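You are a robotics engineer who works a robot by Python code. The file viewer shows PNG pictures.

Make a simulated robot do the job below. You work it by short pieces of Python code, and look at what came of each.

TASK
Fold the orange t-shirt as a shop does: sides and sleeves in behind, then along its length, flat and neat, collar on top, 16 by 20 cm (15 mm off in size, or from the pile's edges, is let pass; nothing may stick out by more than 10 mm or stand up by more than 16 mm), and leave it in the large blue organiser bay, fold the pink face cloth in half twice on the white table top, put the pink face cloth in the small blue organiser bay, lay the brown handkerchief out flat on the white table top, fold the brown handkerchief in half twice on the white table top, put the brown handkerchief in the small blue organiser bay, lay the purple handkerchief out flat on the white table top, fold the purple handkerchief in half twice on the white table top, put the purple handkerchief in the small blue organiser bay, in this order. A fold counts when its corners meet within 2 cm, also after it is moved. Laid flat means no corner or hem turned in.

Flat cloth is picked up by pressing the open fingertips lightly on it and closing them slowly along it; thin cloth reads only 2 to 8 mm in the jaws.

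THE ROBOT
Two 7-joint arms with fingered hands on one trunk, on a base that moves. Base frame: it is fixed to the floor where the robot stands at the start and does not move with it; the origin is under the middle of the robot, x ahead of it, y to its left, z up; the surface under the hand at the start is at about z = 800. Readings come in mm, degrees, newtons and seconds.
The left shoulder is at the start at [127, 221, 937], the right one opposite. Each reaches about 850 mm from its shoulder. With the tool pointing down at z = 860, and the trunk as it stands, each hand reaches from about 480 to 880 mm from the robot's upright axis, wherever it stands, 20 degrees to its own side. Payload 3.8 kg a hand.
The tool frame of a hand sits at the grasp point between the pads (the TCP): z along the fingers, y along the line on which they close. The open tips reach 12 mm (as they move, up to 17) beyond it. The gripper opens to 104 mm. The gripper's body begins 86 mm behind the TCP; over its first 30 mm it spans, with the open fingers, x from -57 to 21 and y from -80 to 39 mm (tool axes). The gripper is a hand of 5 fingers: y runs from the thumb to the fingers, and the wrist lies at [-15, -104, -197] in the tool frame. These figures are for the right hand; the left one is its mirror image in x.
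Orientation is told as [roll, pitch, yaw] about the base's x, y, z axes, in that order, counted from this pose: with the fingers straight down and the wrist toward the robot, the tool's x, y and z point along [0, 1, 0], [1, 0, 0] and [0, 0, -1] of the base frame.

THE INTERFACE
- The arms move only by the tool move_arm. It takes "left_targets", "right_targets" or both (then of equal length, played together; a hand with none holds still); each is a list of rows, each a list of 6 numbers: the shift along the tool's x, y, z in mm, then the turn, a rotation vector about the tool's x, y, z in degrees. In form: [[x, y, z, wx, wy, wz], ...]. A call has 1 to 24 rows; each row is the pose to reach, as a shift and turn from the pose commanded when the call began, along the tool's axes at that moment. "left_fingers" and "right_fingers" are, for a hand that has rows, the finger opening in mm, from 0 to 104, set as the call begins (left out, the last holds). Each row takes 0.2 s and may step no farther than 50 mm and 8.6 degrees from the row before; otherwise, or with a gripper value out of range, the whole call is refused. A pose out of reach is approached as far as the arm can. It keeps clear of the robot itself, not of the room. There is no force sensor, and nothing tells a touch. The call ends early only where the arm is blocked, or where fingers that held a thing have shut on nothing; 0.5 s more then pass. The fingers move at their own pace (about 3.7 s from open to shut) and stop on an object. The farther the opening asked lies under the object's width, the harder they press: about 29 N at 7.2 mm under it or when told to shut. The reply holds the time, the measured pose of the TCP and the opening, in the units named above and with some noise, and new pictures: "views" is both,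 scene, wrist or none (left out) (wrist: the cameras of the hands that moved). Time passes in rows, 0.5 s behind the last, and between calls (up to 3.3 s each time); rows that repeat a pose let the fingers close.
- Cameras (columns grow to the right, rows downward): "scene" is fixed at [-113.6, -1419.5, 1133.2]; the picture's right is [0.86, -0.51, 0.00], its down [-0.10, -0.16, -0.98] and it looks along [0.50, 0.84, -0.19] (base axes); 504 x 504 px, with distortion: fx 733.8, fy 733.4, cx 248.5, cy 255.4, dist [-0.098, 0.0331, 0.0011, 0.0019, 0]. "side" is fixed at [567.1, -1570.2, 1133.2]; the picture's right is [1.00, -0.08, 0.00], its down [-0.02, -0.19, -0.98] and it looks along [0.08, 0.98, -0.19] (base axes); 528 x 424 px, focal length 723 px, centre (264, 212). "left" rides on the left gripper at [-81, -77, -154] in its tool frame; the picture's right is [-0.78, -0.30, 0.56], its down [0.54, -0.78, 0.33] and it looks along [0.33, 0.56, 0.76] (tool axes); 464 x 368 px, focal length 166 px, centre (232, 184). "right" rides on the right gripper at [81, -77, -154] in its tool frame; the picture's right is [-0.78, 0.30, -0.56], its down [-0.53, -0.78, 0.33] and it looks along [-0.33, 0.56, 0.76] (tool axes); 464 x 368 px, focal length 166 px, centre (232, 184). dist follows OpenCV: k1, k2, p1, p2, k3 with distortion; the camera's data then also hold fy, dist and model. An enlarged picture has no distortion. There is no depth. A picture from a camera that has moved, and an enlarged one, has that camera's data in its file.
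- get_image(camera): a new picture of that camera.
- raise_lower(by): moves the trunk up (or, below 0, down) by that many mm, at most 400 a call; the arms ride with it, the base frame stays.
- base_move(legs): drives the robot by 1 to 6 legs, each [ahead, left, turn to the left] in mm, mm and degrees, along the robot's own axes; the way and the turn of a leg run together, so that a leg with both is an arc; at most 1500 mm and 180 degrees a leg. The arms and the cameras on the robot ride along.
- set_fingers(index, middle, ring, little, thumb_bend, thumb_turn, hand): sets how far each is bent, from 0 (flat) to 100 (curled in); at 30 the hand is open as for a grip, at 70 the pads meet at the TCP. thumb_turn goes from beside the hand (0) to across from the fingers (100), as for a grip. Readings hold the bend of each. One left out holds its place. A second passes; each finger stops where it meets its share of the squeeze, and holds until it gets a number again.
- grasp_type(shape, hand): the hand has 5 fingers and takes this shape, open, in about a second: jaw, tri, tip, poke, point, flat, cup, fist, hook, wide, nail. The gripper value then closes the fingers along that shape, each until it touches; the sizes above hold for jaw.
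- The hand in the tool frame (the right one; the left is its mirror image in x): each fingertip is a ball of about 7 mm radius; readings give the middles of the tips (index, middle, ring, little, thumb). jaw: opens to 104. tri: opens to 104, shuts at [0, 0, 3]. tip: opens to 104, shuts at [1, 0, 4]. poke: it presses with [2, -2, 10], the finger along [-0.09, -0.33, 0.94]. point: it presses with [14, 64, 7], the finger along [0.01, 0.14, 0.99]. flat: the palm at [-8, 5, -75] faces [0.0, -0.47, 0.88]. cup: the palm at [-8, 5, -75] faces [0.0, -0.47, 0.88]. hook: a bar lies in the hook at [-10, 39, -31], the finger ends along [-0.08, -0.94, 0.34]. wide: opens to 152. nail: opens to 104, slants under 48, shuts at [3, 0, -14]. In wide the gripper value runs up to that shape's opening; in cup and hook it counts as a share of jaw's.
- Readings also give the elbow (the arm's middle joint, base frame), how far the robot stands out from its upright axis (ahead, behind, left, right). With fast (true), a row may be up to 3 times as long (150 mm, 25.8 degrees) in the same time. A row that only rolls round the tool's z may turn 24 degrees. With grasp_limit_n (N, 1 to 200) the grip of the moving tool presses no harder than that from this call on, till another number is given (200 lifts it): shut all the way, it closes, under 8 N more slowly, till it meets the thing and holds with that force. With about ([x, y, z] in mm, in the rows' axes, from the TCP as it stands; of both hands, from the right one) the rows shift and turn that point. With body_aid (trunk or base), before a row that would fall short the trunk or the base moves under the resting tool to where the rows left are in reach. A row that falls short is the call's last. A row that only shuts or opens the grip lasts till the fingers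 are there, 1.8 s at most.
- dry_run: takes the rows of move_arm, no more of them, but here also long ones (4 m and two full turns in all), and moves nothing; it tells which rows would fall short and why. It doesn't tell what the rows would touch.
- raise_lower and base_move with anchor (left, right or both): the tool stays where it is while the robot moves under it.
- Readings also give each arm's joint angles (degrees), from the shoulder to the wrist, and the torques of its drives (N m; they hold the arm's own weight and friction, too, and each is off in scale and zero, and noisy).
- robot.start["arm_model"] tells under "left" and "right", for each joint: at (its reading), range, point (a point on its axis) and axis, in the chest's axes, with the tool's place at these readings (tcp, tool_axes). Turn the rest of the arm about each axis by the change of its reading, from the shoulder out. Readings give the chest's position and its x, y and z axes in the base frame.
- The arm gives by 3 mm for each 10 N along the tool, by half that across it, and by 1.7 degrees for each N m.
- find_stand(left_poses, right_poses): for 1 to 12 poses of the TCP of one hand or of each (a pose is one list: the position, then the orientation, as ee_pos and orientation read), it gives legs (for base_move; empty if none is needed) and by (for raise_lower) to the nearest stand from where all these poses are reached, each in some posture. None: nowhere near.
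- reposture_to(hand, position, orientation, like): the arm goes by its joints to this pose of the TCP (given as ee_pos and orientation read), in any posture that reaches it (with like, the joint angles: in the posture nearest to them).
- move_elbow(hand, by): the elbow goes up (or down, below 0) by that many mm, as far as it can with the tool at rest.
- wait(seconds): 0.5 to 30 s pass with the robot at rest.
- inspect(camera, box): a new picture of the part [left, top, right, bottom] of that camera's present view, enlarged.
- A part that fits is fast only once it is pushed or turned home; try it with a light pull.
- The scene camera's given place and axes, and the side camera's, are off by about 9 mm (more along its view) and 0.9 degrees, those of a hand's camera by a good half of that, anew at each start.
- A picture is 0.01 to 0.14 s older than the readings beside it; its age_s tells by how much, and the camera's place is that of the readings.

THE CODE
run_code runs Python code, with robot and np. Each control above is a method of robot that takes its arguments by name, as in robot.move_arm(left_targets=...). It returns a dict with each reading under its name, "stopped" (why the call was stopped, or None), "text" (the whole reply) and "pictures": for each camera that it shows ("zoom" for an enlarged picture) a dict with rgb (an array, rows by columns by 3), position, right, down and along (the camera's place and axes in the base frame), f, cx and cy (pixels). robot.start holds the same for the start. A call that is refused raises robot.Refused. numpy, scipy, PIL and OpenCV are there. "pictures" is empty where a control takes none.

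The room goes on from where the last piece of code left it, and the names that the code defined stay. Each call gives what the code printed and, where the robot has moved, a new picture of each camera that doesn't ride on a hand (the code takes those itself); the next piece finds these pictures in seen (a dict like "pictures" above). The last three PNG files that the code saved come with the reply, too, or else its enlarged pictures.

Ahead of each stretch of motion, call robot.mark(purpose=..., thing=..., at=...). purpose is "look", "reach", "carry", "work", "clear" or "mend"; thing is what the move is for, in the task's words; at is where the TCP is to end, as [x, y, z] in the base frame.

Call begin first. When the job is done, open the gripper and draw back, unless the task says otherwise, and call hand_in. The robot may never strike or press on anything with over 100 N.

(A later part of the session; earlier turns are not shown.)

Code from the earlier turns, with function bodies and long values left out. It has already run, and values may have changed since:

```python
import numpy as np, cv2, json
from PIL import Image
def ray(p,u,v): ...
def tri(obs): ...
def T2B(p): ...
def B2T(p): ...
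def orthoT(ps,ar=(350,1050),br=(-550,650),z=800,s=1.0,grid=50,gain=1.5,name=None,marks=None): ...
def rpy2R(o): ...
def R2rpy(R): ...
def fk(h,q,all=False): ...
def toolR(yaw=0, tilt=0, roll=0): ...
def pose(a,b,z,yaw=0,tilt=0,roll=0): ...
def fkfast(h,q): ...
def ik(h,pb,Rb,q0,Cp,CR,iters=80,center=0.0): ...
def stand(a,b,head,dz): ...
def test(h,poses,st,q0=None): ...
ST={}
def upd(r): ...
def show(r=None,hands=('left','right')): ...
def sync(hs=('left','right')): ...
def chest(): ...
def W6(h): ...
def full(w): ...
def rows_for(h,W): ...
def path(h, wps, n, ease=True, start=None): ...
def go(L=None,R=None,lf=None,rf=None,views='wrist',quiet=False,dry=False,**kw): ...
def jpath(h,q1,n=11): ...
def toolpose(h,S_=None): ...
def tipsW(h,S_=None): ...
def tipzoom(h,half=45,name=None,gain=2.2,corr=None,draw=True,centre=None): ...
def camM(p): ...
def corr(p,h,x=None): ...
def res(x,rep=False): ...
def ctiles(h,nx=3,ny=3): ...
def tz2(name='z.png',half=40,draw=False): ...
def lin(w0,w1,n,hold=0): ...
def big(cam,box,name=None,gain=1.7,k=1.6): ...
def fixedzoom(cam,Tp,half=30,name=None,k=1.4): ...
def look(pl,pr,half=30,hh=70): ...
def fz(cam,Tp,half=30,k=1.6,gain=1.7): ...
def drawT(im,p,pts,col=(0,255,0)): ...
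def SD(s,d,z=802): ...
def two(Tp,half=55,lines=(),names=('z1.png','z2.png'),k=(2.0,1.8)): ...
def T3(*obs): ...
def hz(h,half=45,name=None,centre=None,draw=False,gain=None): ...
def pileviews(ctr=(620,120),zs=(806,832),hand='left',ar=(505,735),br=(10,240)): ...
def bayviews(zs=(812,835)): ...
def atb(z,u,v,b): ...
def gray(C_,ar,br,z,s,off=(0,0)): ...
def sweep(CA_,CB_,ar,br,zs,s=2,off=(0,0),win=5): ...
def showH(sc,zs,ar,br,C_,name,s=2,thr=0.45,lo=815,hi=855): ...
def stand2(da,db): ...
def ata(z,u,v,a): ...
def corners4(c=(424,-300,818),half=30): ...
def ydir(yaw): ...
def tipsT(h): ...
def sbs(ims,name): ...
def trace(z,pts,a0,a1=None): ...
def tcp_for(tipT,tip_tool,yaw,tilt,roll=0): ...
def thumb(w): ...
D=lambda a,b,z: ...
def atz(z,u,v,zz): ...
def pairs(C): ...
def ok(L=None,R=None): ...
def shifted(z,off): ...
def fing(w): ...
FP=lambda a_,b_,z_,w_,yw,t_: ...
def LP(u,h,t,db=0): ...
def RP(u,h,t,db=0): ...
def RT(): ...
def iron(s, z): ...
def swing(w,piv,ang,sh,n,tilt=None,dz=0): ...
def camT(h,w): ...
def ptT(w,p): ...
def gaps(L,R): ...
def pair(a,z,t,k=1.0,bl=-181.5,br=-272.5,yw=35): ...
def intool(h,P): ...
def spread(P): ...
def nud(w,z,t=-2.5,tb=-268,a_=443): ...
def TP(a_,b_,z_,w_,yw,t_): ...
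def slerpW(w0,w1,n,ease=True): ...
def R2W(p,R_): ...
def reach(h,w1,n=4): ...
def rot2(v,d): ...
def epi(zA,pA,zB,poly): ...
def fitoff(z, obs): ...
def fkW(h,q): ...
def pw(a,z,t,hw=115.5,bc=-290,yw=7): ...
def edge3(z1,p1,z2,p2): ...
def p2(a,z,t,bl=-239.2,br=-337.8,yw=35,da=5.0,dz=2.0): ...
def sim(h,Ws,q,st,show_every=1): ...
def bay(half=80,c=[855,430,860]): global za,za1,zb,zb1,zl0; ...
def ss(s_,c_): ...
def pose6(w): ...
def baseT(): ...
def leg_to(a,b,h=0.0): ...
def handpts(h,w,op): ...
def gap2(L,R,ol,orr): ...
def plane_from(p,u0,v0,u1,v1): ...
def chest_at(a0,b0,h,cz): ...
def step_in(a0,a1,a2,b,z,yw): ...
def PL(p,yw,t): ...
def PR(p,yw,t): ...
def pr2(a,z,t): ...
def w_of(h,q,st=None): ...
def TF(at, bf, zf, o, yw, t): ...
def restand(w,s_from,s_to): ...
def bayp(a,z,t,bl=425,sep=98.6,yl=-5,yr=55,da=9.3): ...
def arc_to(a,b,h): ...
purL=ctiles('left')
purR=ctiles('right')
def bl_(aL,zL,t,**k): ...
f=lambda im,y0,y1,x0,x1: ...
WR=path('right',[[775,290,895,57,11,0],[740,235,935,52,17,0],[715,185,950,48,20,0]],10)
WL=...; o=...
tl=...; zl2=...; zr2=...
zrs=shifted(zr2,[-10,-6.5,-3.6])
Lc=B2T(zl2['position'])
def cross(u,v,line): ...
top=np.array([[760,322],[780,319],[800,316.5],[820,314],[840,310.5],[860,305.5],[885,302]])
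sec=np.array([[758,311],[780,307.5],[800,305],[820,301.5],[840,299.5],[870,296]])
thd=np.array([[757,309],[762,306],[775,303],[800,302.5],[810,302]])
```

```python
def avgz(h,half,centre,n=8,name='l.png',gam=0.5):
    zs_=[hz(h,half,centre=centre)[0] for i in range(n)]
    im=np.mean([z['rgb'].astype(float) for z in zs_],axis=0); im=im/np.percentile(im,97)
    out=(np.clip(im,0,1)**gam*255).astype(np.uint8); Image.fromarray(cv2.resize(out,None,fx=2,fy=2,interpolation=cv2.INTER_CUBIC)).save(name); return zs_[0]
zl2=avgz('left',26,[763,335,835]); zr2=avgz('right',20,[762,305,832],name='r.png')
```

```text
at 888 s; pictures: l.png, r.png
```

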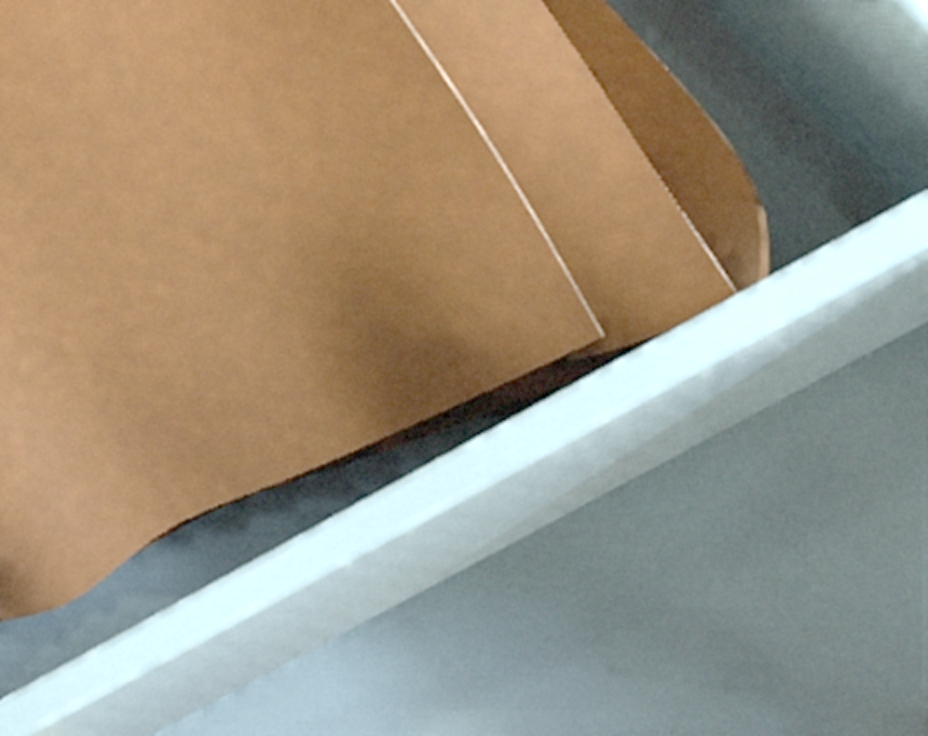

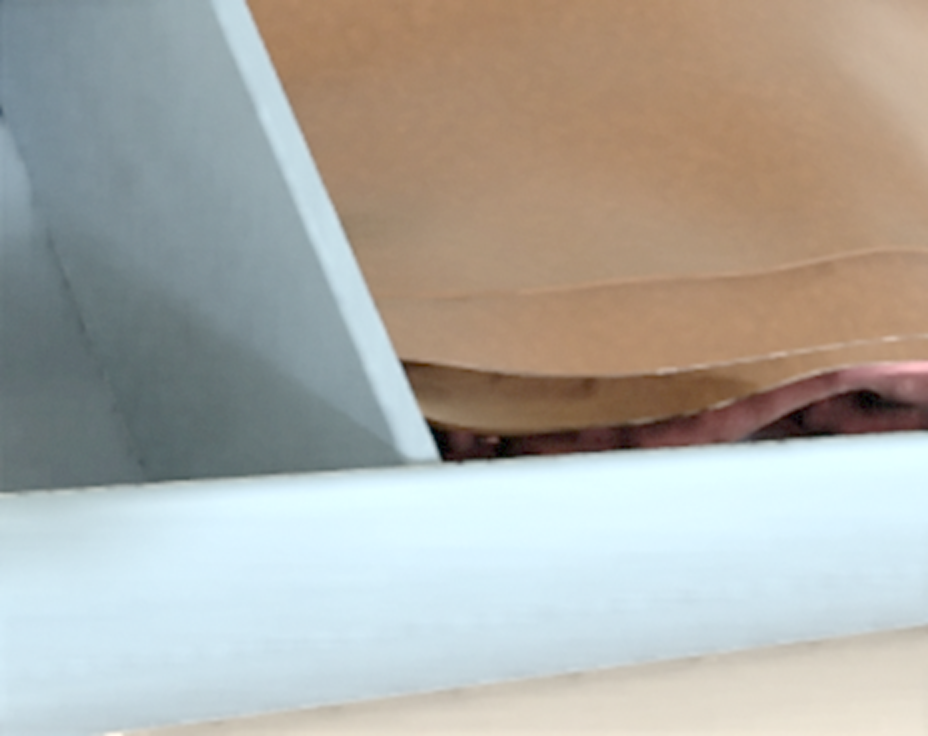

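```python
a_=orthoT(purL,(770,1010),(-340,-60),z=806,s=3.2,grid=20,gain=2.6); b_=orthoT(purR,(770,1010),(-340,-60),z=801,s=3.2,grid=20,gain=2.4)
Image.fromarray(np.vstack([a_,b_])).save('o.png')
robot.mark(purpose='reach',thing='purple handkerchief',at=T2B([775,-105,870]).tolist())
print(arc_to(24,-201,0.5))
r=robot.base_move(legs=[arc_to(24,-201,0.5)]); show(r); sync(); print(baseT())
tl=ctiles('left'); tr=ctiles('right')
a_=orthoT(tl,(770,1010),(-340,-60),z=806,s=3.2,grid=20,gain=2.6); b_=orthoT(tr,(770,1010),(-340,-60),z=801,s=3.2,grid=20,gain=2.4)
Image.fromarray(np.vstack([a_,b_])).save('o2.png')
```

```text
[-139.26221600274056, -187.92331830331705, -18.5]
t 890.3 base [88.7, -182.7, 19.5] chest [114.6, -175.7, 1103.9] 11.6
left T [788.5 -19.9 934. ] rpyT [ -0.2   2.  -21.8] w 66.1 q [114, 12, -128, 27, -44, 52, 164] elb [ 375.   58. 1141.]
right T [ 638.2 -222.1  949.2] rpyT [  0.  -19.8  29.3] w 65.6 q [97, 42, -85, 106, 49, -49, 48] elb [ 329. -596. 1082.]
(np.float64(24.38619583633688), np.float64(-201.62413906234497), np.float64(0.5))
at 890 s; pictures: scene, side, o.png, o2.png
```

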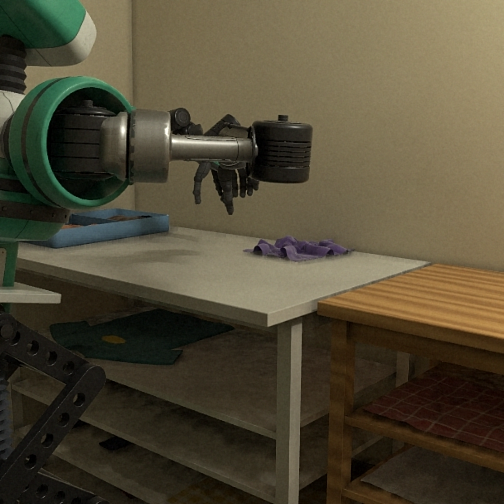

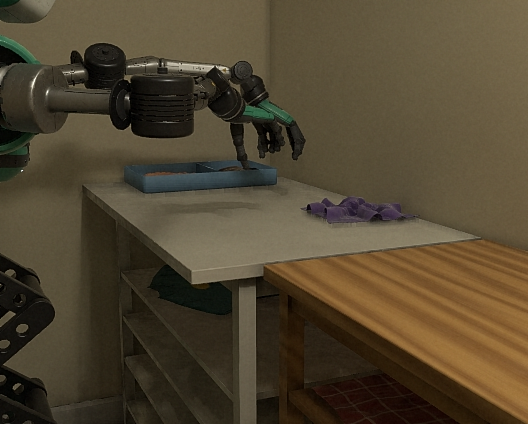

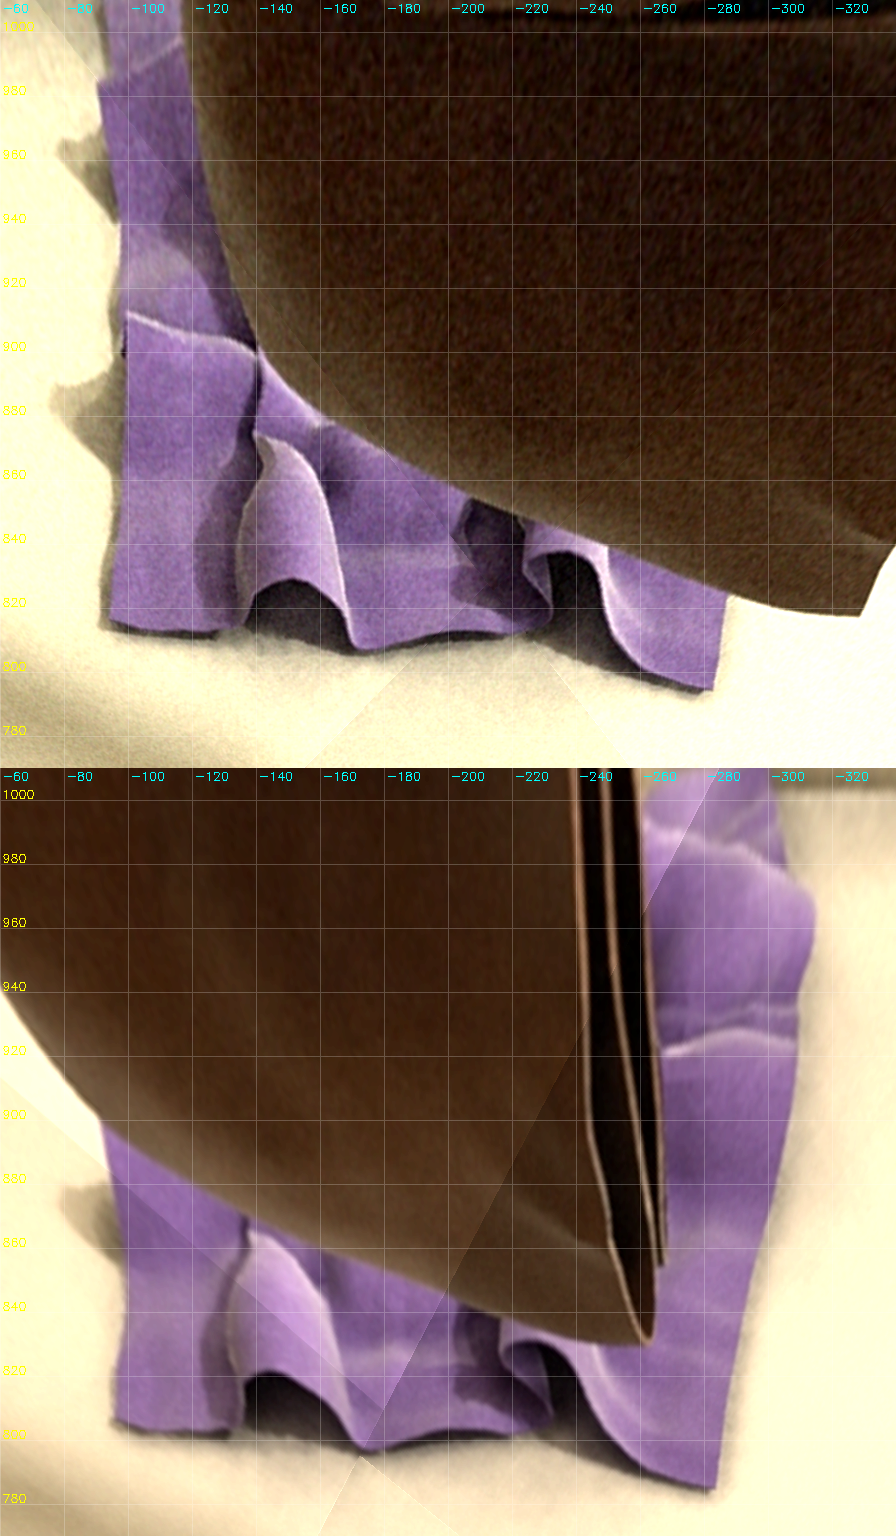

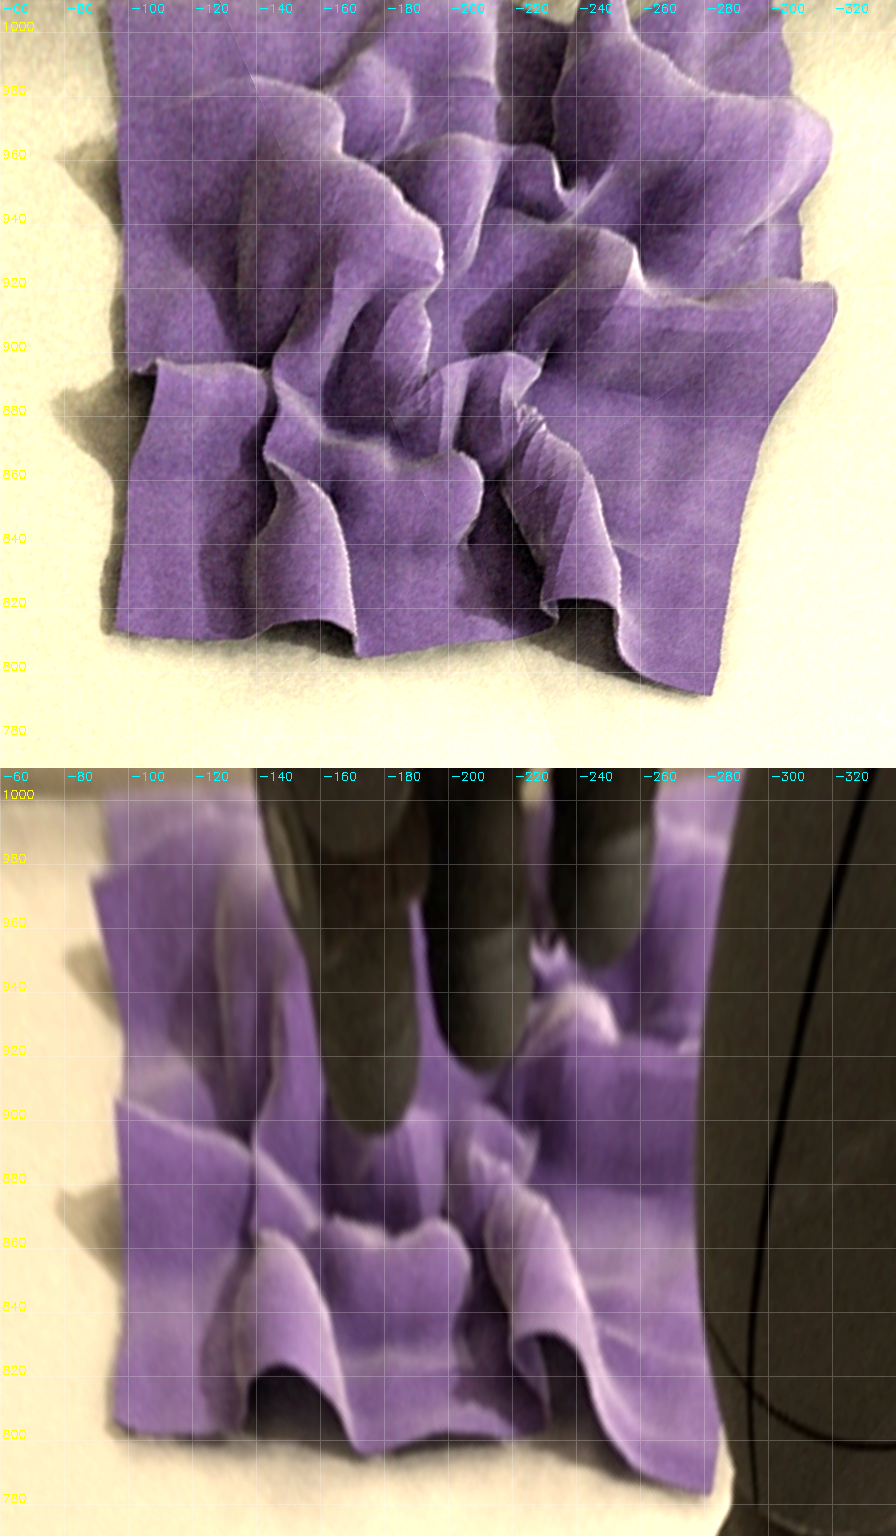

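```python
hovL=FP(828,-100,862,100,-17,2); endL=FP(835,-114,811.5,100,-15,0); endR=FP(807,-267,806.5,100,15,0)
for seed in([96,25,-80,40,110,-45,-20],[96,15,-90,30,130,-50,-40],[80,20,-70,35,120,-50,-30]):
    q,ep,er,pts=ik('left',T2B(hovL[:3]),toolR(*hovL[3:]),seed,*chest()); print(q.round(),round(ep),round(er),B2T(pts[3]).round())
qh=ik('left',T2B(hovL[:3]),toolR(*hovL[3:]),[96,15,-90,30,130,-50,-40],*chest())[0]
q0=np.array(ST['left_joint angles'])
for t in np.linspace(0,1,6): print((q0+(qh-q0)*t).round(),w_of('left',q0+(qh-q0)*t).round())
sim('left',[endL,FP(700,-100,811,80,-12,0),FP(580,-92,811,56,-8,0)],qh,stand2(0,0)); print(gap2([endL],[endR],100,100))
```

```text
[ 103.   20. -102.   50.   88.  -44.   17.] 0 0 [ 371.   95. 1097.]
[ 111.   17. -121.   50.  106.  -37.   16.] 0 0 [ 372.   83. 1129.]
[ 102.   21. -100.   50.   86.  -45.   17.] 0 0 [ 371.   96. 1094.]
[ 114.   12. -128.   27.  -44.   52.  164.] [788. -20. 935. -22.  -2.  -0.]
[ 113.   13. -126.   32.  -14.   34.  134.] [ 825. -100.  974.  -34.   22.   -4.]
[ 113.   14. -125.   36.   16.   16.  105.] [ 863. -117. 1015.  -31.   40.   -1.]
[ 112.   15. -124.   41.   46.   -1.   75.] [ 883.  -86. 1005.  -18.   41.    0.]
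[ 112.   16. -122.   46.   76.  -19.   45.] [857. -62. 939. -10.  26.   2.]
[ 111.   17. -121.   50.  106.  -37.   16.] [773. -83. 864. -17.   2.   0.]
[779. -99. 816. -15.   0.   0.] err 0 0 [ 104.   10. -120.   39.  107.  -37.   14.] elb [ 380.   46. 1093.] wr [ 682.  -58. 1013.]
[653. -90. 815. -12.   0.   0.] err 0 0 [ 128.   23. -142.   91.   76.  -28.   68.] elb [ 344.  119. 1198.] wr [ 554.  -54. 1012.]
[545. -87. 815.  -8.   0.   0.] err 0 0 [ 136.   32. -144.  118.   53.  -39.   97.] elb [ 312.  158. 1224.] wr [ 443.  -58. 1012.]
[72]
at 890 s; pictures: none, as the robot has not moved
```

```python
p6=pose6(hovL)
r=robot.reposture_to(hand='left',position=p6[:3],orientation=p6[3:],like=[100,20,-98,48,88,-45,15]); show(r); sync(('left',))
WR=path('right',[[700,-262,905,22,9,0],FP(803,-267,850,100,15,0),FP(807,-267,818,100,15,0)],12)
l0=W6('left'); WL=path('left',[FP(834,-112,845,100,-15,0),FP(835,-114,823,100,-15,0)],12)
print(ok(WL,WR),gap2(WL,WR,100,100))
```

```text
t 893.6 base [88.7, -182.6, 19.5] chest [114.1, -176.3, 1104.6] 11.5
left T [772.3 -82.9 864. ] rpyT [  0.1  -2.1 -17. ] w 66.1 q [101, 21, -98, 51, 84, -46, 17] elb [ 371.   97. 1091.]
right T [ 637.9 -222.4  949.2] rpyT [  0.  -19.8  29.3] w 65.6 q [97, 42, -85, 105, 49, -49, 48] elb [ 329. -596. 1082.]
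(True, 'every row is in reach\nleft fingertips at the last pose, as now bent (base frame): [[810.0, 157.0, 823.0], [809.0, 174.0, 823.0], [808.0, 190.0, 827.0], [807.0, ') [58, 64, 72, 83, 91, 96, 108, 93, 81, 75, 72, 72]
at 894 s; pictures: scene, side
```

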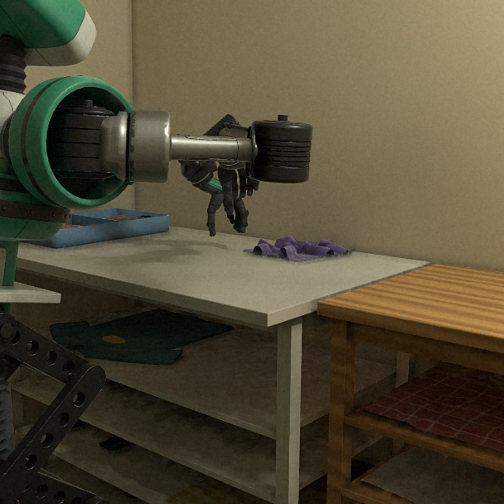

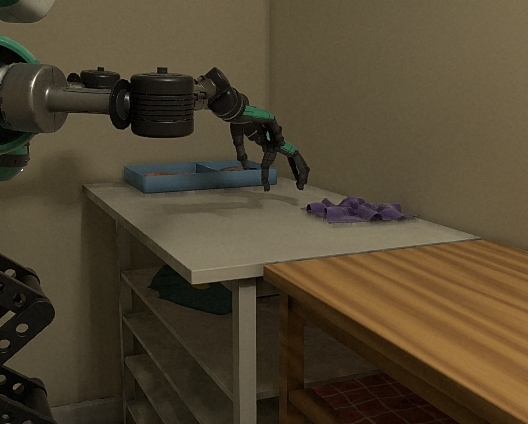

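```python
r=go(L=WL,R=WR,lf=100,rf=100)
tl=ctiles('left'); tr=ctiles('right')
a_=orthoT(tl,(760,900),(-330,-60),z=805,s=3.4,grid=20,gain=2.6,marks=[tipsT('left')[0],tipsT('left')[1]]); b_=orthoT(tr,(760,900),(-330,-60),z=800,s=3.4,grid=20,gain=2.4,marks=[tipsT('right')[0],tipsT('right')[1]])
Image.fromarray(np.vstack([a_,b_])).save('o.png')
zs,zc=two([810,-200,812],40)
```

```text
t 897.0 base [88.7, -182.6, 19.5] chest [114.9, -176.1, 1103.3] 11.6
left T [779.9 -99.3 827. ] rpyT [ -0.1  -0.1 -14.9] w 94.6 q [97, 13, -97, 40, 84, -46, 16] elb [ 378.   59. 1070.]
right T [ 751.5 -281.7  823.2] rpyT [ 0.1 -0.1 15.2] w 95.0 q [93, 20, -88, 56, 67, -51, 28] elb [ 374. -493. 1054.]
    left meas-cmd [ 0.6 -0.2  0. ] tips [[-6.4, 55.6, 2.7], [11.2, 57.2, 3.6], [28.0, 57.3, 0.2], [1.2, -57.5, 2.4]] tq [13.42, -0.31, 6.43, -0.67, -0.15, 0.58, -0.01]
    right meas-cmd [0.3 0.2 1.2] tips [[5.6, 57.4, 2.9], [-10.7, 57.1, 3.9], [-28.0, 56.3, -0.2], [0.9, -57.8, 2.2]] tq [16.5, 1.67, 9.02, 0.61, -0.1, 0.64, 0.01]
at 897 s; pictures: scene, side, o.png, z1.png, z2.png
```

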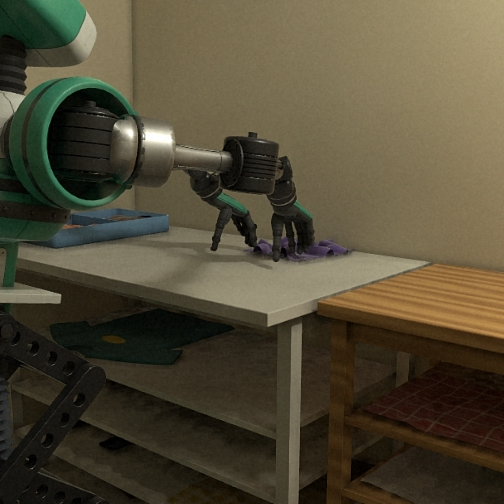

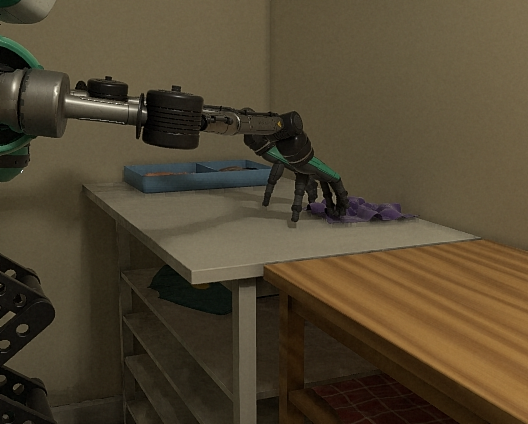

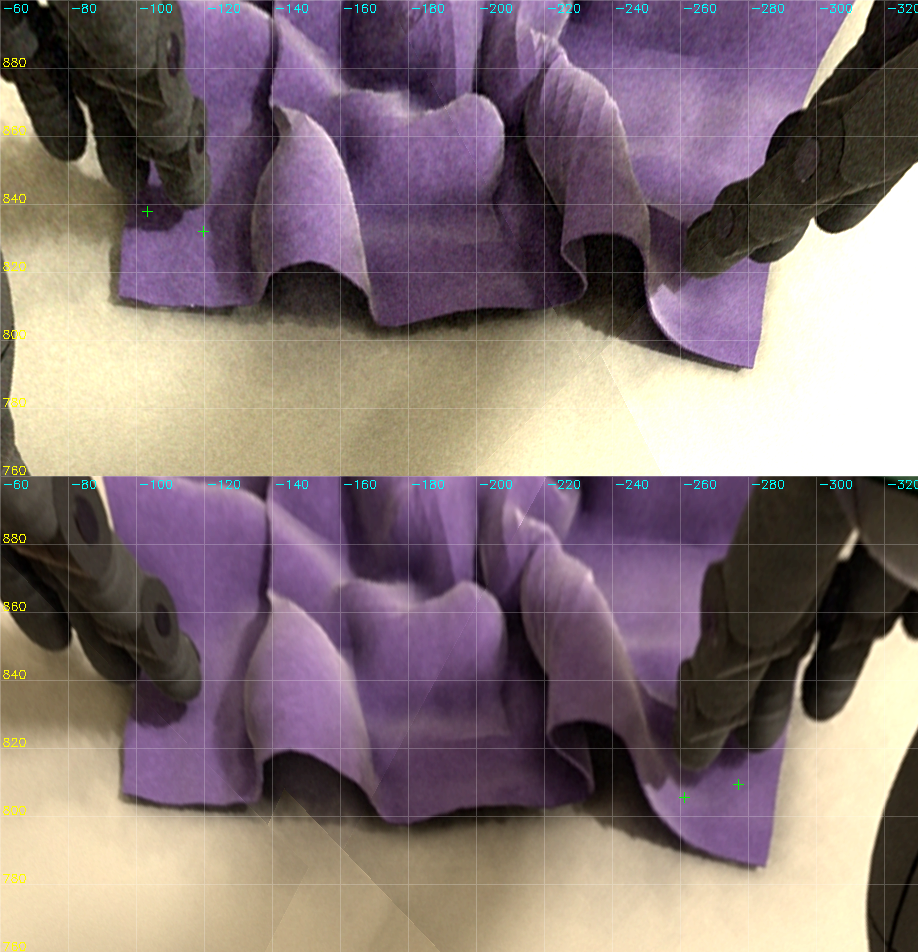

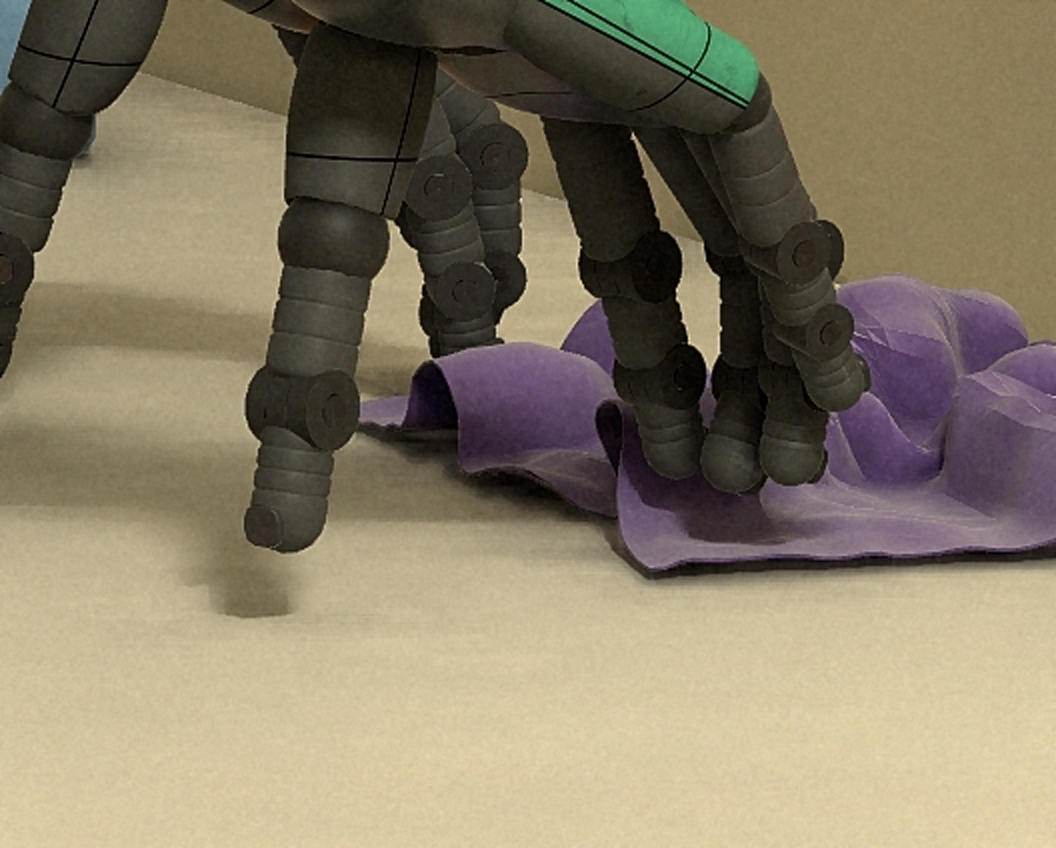

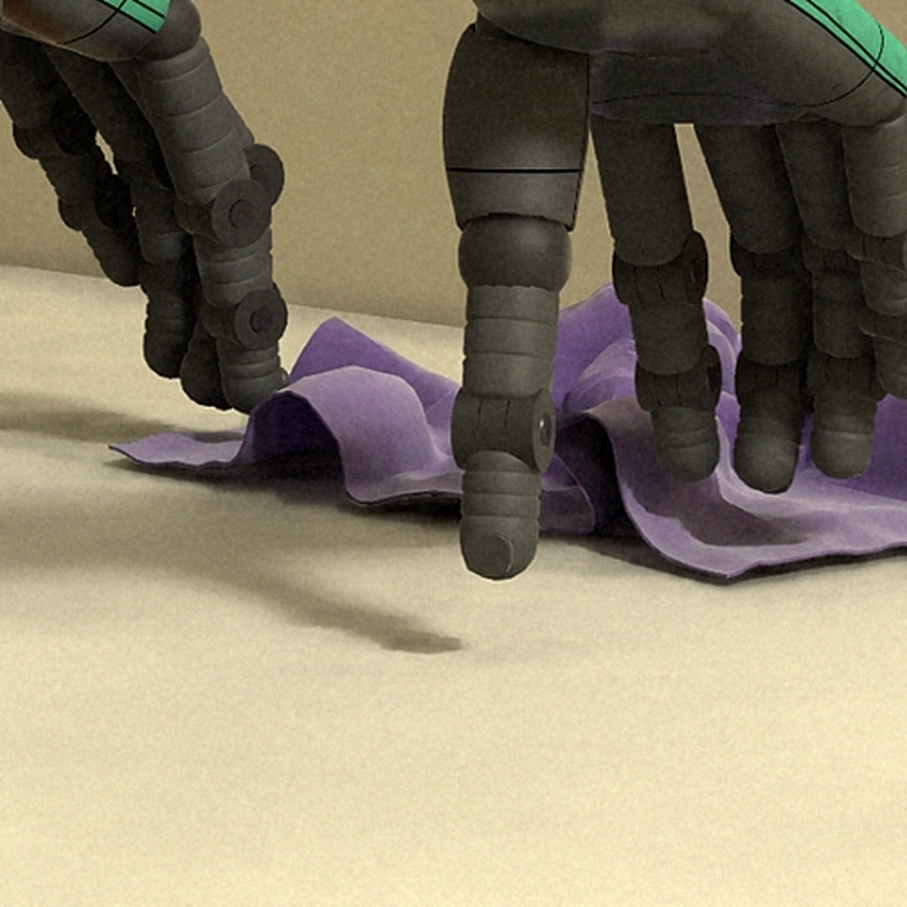

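```python
WL=np.array([FP(835,-114,z,100,-15,t) for z,t in[(818,-0.7),(813.5,-1.3),(811,-1.5)]]); WR=np.array([FP(a,-267.5,z,100,15,t) for a,z,t in[(809,813.5,-0.7),(810.5,809,-1.3),(811,806.5,-1.5)]])
robot.mark(purpose='reach',thing='purple handkerchief',at=T2B(WL[-1][:3]).tolist())
r=go(L=WL,R=WR)
zl2=hz('left',35,name='l.png',centre=[830,-112,806])[0]
zr2=hz('right',35,name='r.png',centre=[806,-270,802])[0]
zs,im=fz('side',[800,-230,808],34,k=2.0); Image.fromarray(im).save('z1.png')
```

```text
t 898.2 base [88.7, -182.6, 19.5] chest [114.2, -176.4, 1103.5] 11.6
left T [780.1 -99.3 818.3] rpyT [ -0.1   1.1 -14.9] w 94.2 q [96, 11, -96, 35, 85, -46, 12] elb [ 379.   46. 1065.]
right T [ 754.7 -282.4  813.3] rpyT [-0.1  1.4 15.2] w 95.0 q [92, 17, -87, 51, 69, -51, 24] elb [ 376. -481. 1050.]
    left meas-cmd [ 0.7 -0.2  1.8] tips [[-6.4, 55.6, 2.7], [11.2, 57.2, 3.6], [28.0, 57.3, 0.2], [1.2, -57.5, 2.4]] tq [11.76, 0.32, 4.62, -0.26, -0.19, 0.28, 0.06]
    right meas-cmd [-0.7  0.   1.3] tips [[5.6, 57.4, 2.9], [-10.7, 57.1, 3.9], [-28.0, 56.3, -0.2], [0.9, -57.8, 2.2]] tq [16.27, 1.71, 8.45, 1.41, -0.24, 0.81, 0.15]
at 898 s; pictures: scene, side, l.png, r.png, z1.png
```

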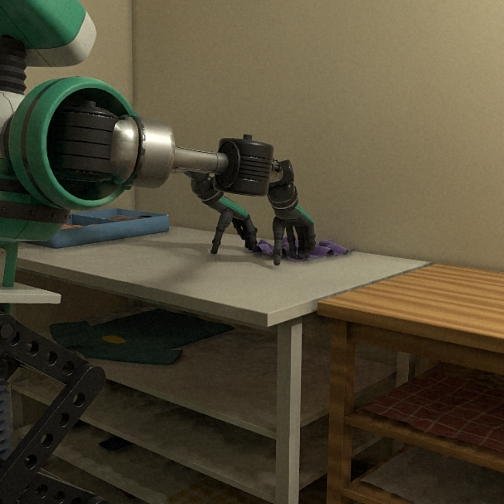

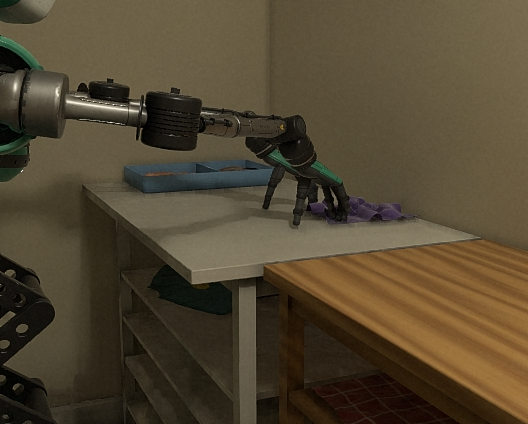

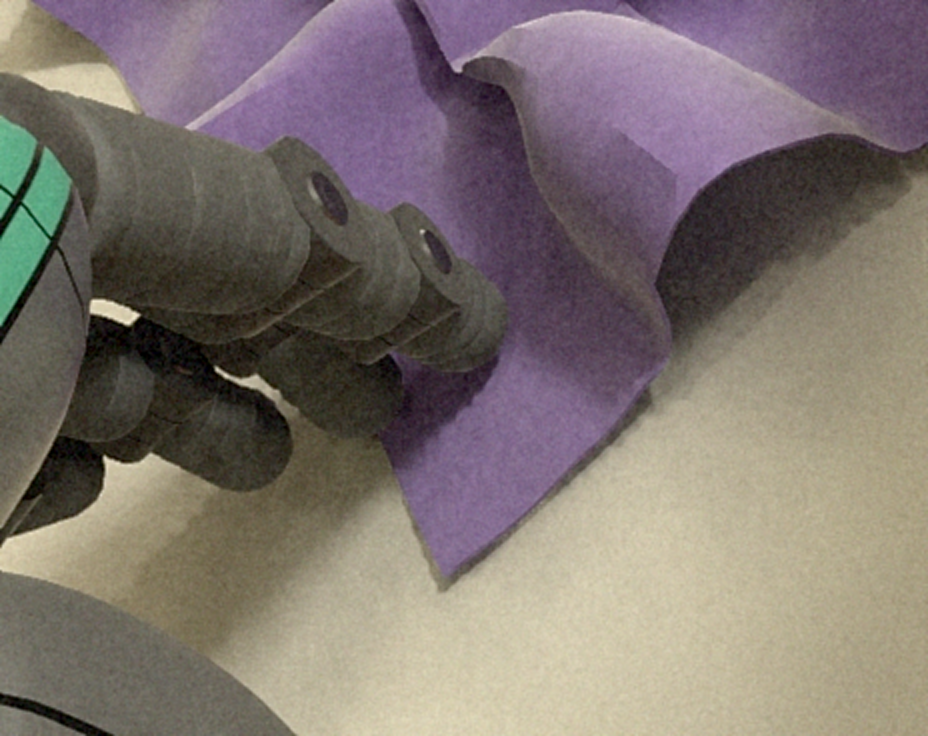

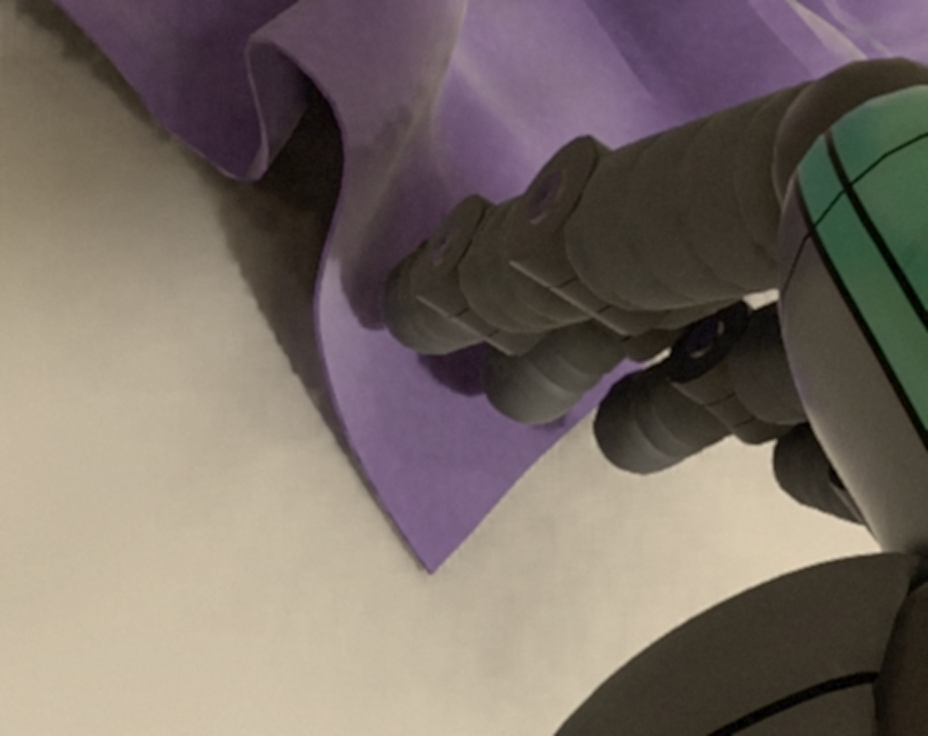

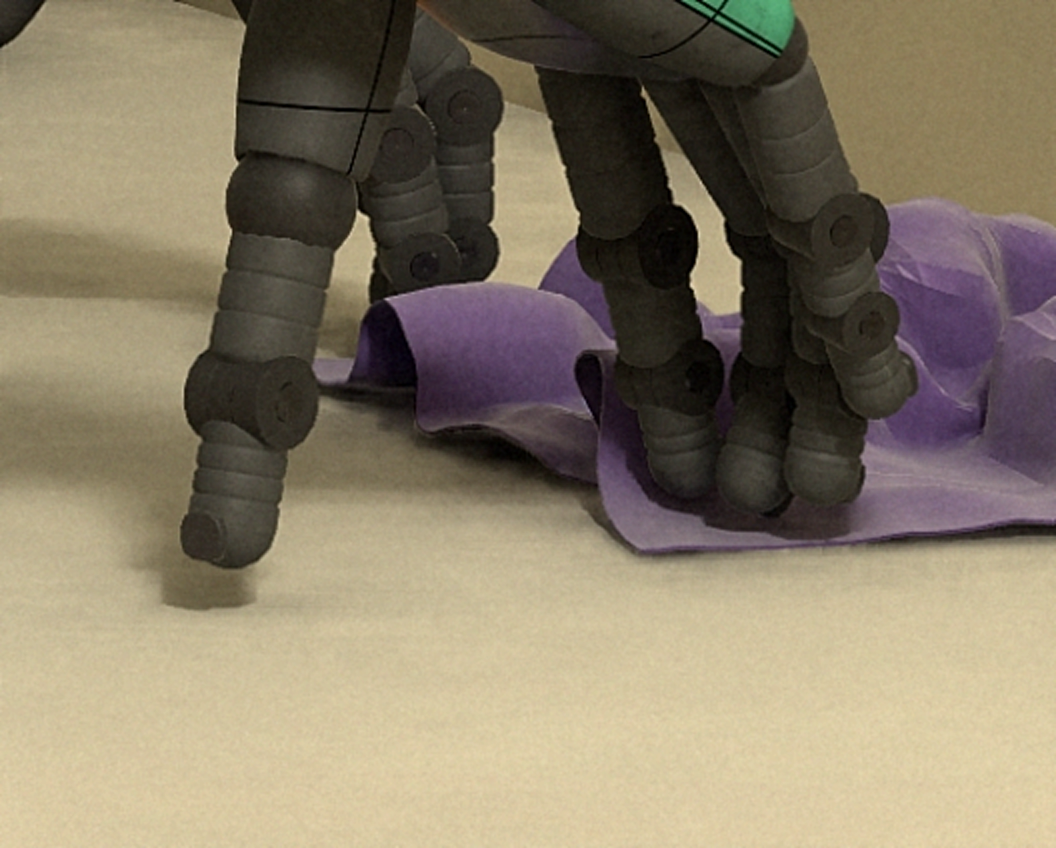

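```python
def FR(a,b,z,o,yw,t,ro): 
    w=FP(a,b,z,o,yw,t); w[5]=ro; return w
WL=[FR(835,-114,810,100,-15,-1.5,3),FR(835,-114,809.3,100,-15,-1.5,5)]; WR=[FR(811,-267.5,804.5,100,15,-1.5,-3),FR(811,-267.5,803,100,15,-1.5,-5)]
n=10; ts=0.5*np.arange(1,n+1)/n+0.25*(1-np.cos(np.pi*np.arange(1,n+1)/n))
WL+=[FR(835-(835-715)*t,-114+16*t,809.3,100,-15+2*t,-1.5,5) for t in ts]; WR+=[FR(811-(811-708)*t,-267.5-18*t,803,100,15-2*t,-1.5,-5) for t in ts]
WL=np.array(WL); WR=np.array(WR); print(ok(WL,WR),gap2(WL,WR,100,100))
robot.mark(purpose='work',thing='purple handkerchief',at=T2B(WL[-1][:3]).tolist())
r=go(L=WL,R=WR)
def both(ar,br,s=3.2):
    global tl,tr
    tl=ctiles('left'); tr=ctiles('right')
    a_=orthoT(tl,ar,br,z=805,s=s,grid=20,gain=2.4,marks=[tipsT('left')[0],tipsT('left')[1]]); b_=orthoT(tr,ar,br,z=800,s=s,grid=20,gain=2.2,marks=[tipsT('right')[0],tipsT('right')[1]])
    Image.fromarray(np.vstack([a_,b_])).save('o.png')
both((660,820),(-335,-50))
zs,im=fz('side',[780,-200,808],60,k=2.0); Image.fromarray(im).save('z1.png')
```

```text
(True, 'every row is in reach\nleft fingertips at the last pose, as now bent (base frame): [[707.0, 134.0, 810.0], [706.0, 151.0, 810.0], [705.0, 168.0, 816.0], [703.0, ') [55, 46, 47, 48, 49, 51, 53, 56, 58, 60, 62, 63]
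t 901.1 base [88.7, -182.6, 19.5] chest [114.1, -176.4, 1104.0] 11.5
left T [660.6 -85.4 817.6] rpyT [  4.7   1.  -13.3] w 95.4 q [106, 35, -109, 88, 62, -51, 52] elb [ 342.  165. 1107.]
right T [ 651.3 -298.7  809.6] rpyT [-5.1  1.4 12.9] w 95.0 q [94, 36, -95, 90, 53, -60, 51] elb [ 345. -568. 1063.]
    left meas-cmd [ 1.7 -0.4  2.8] tips [[-6.2, 56.3, 3.3], [11.5, 57.5, 4.3], [28.0, 57.3, 0.2], [1.2, -57.5, 2.4]] tq [9.31, 0.03, 7.22, -0.27, 0.06, -0.12, 0.07]
    right meas-cmd [-0.6 -0.3  1.1] tips [[5.6, 57.4, 2.9], [-10.7, 57.1, 3.9], [-28.0, 56.3, -0.2], [0.9, -57.8, 2.2]] tq [13.8, 1.01, 10.9, 0.58, -0.49, 0.38, 0.0]
at 901 s; pictures: scene, side, o.png, z1.png
```

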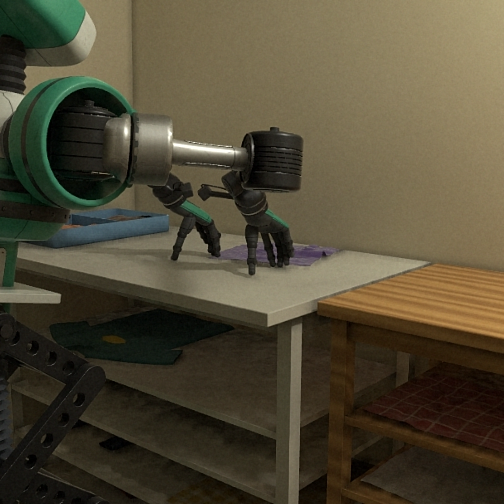

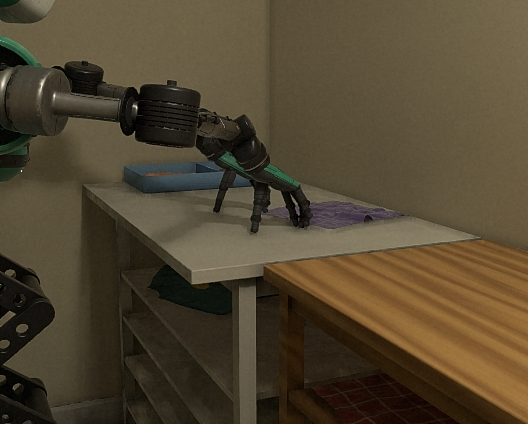

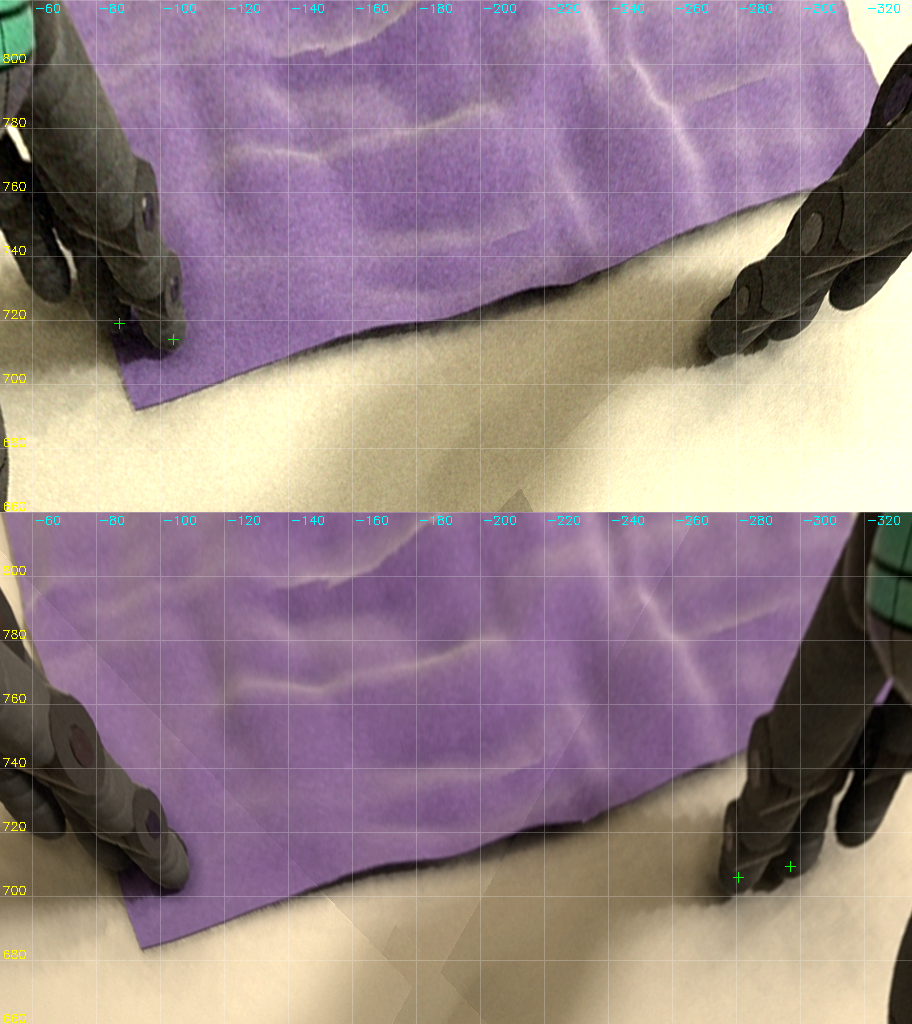

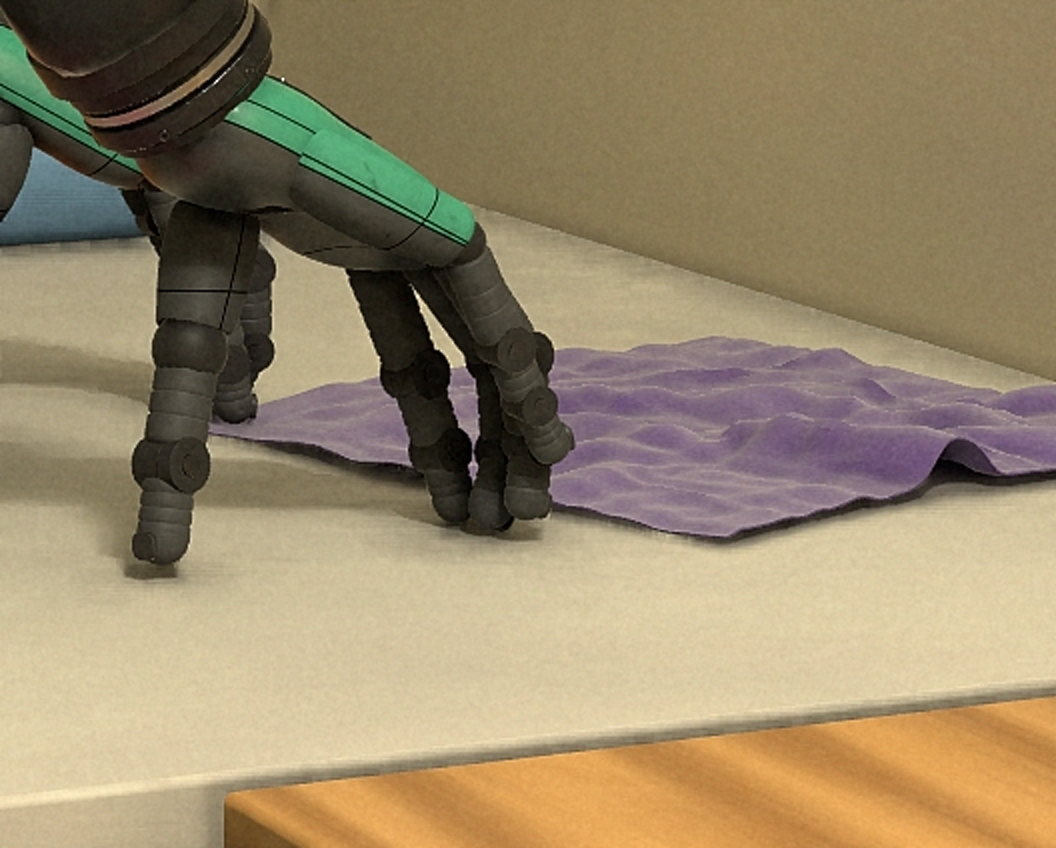

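```python
a_=orthoT(tl,(660,1020),(-380,10),z=806,s=2.4,grid=20,gain=2.4); Image.fromarray(a_).save('o.png')
zs,zc=two([830,-200,805],70)
T3((zs,0,0),(zc,0,0)) if False else None
```

```text
at 901 s; pictures: o.png, z1.png, z2.png
```

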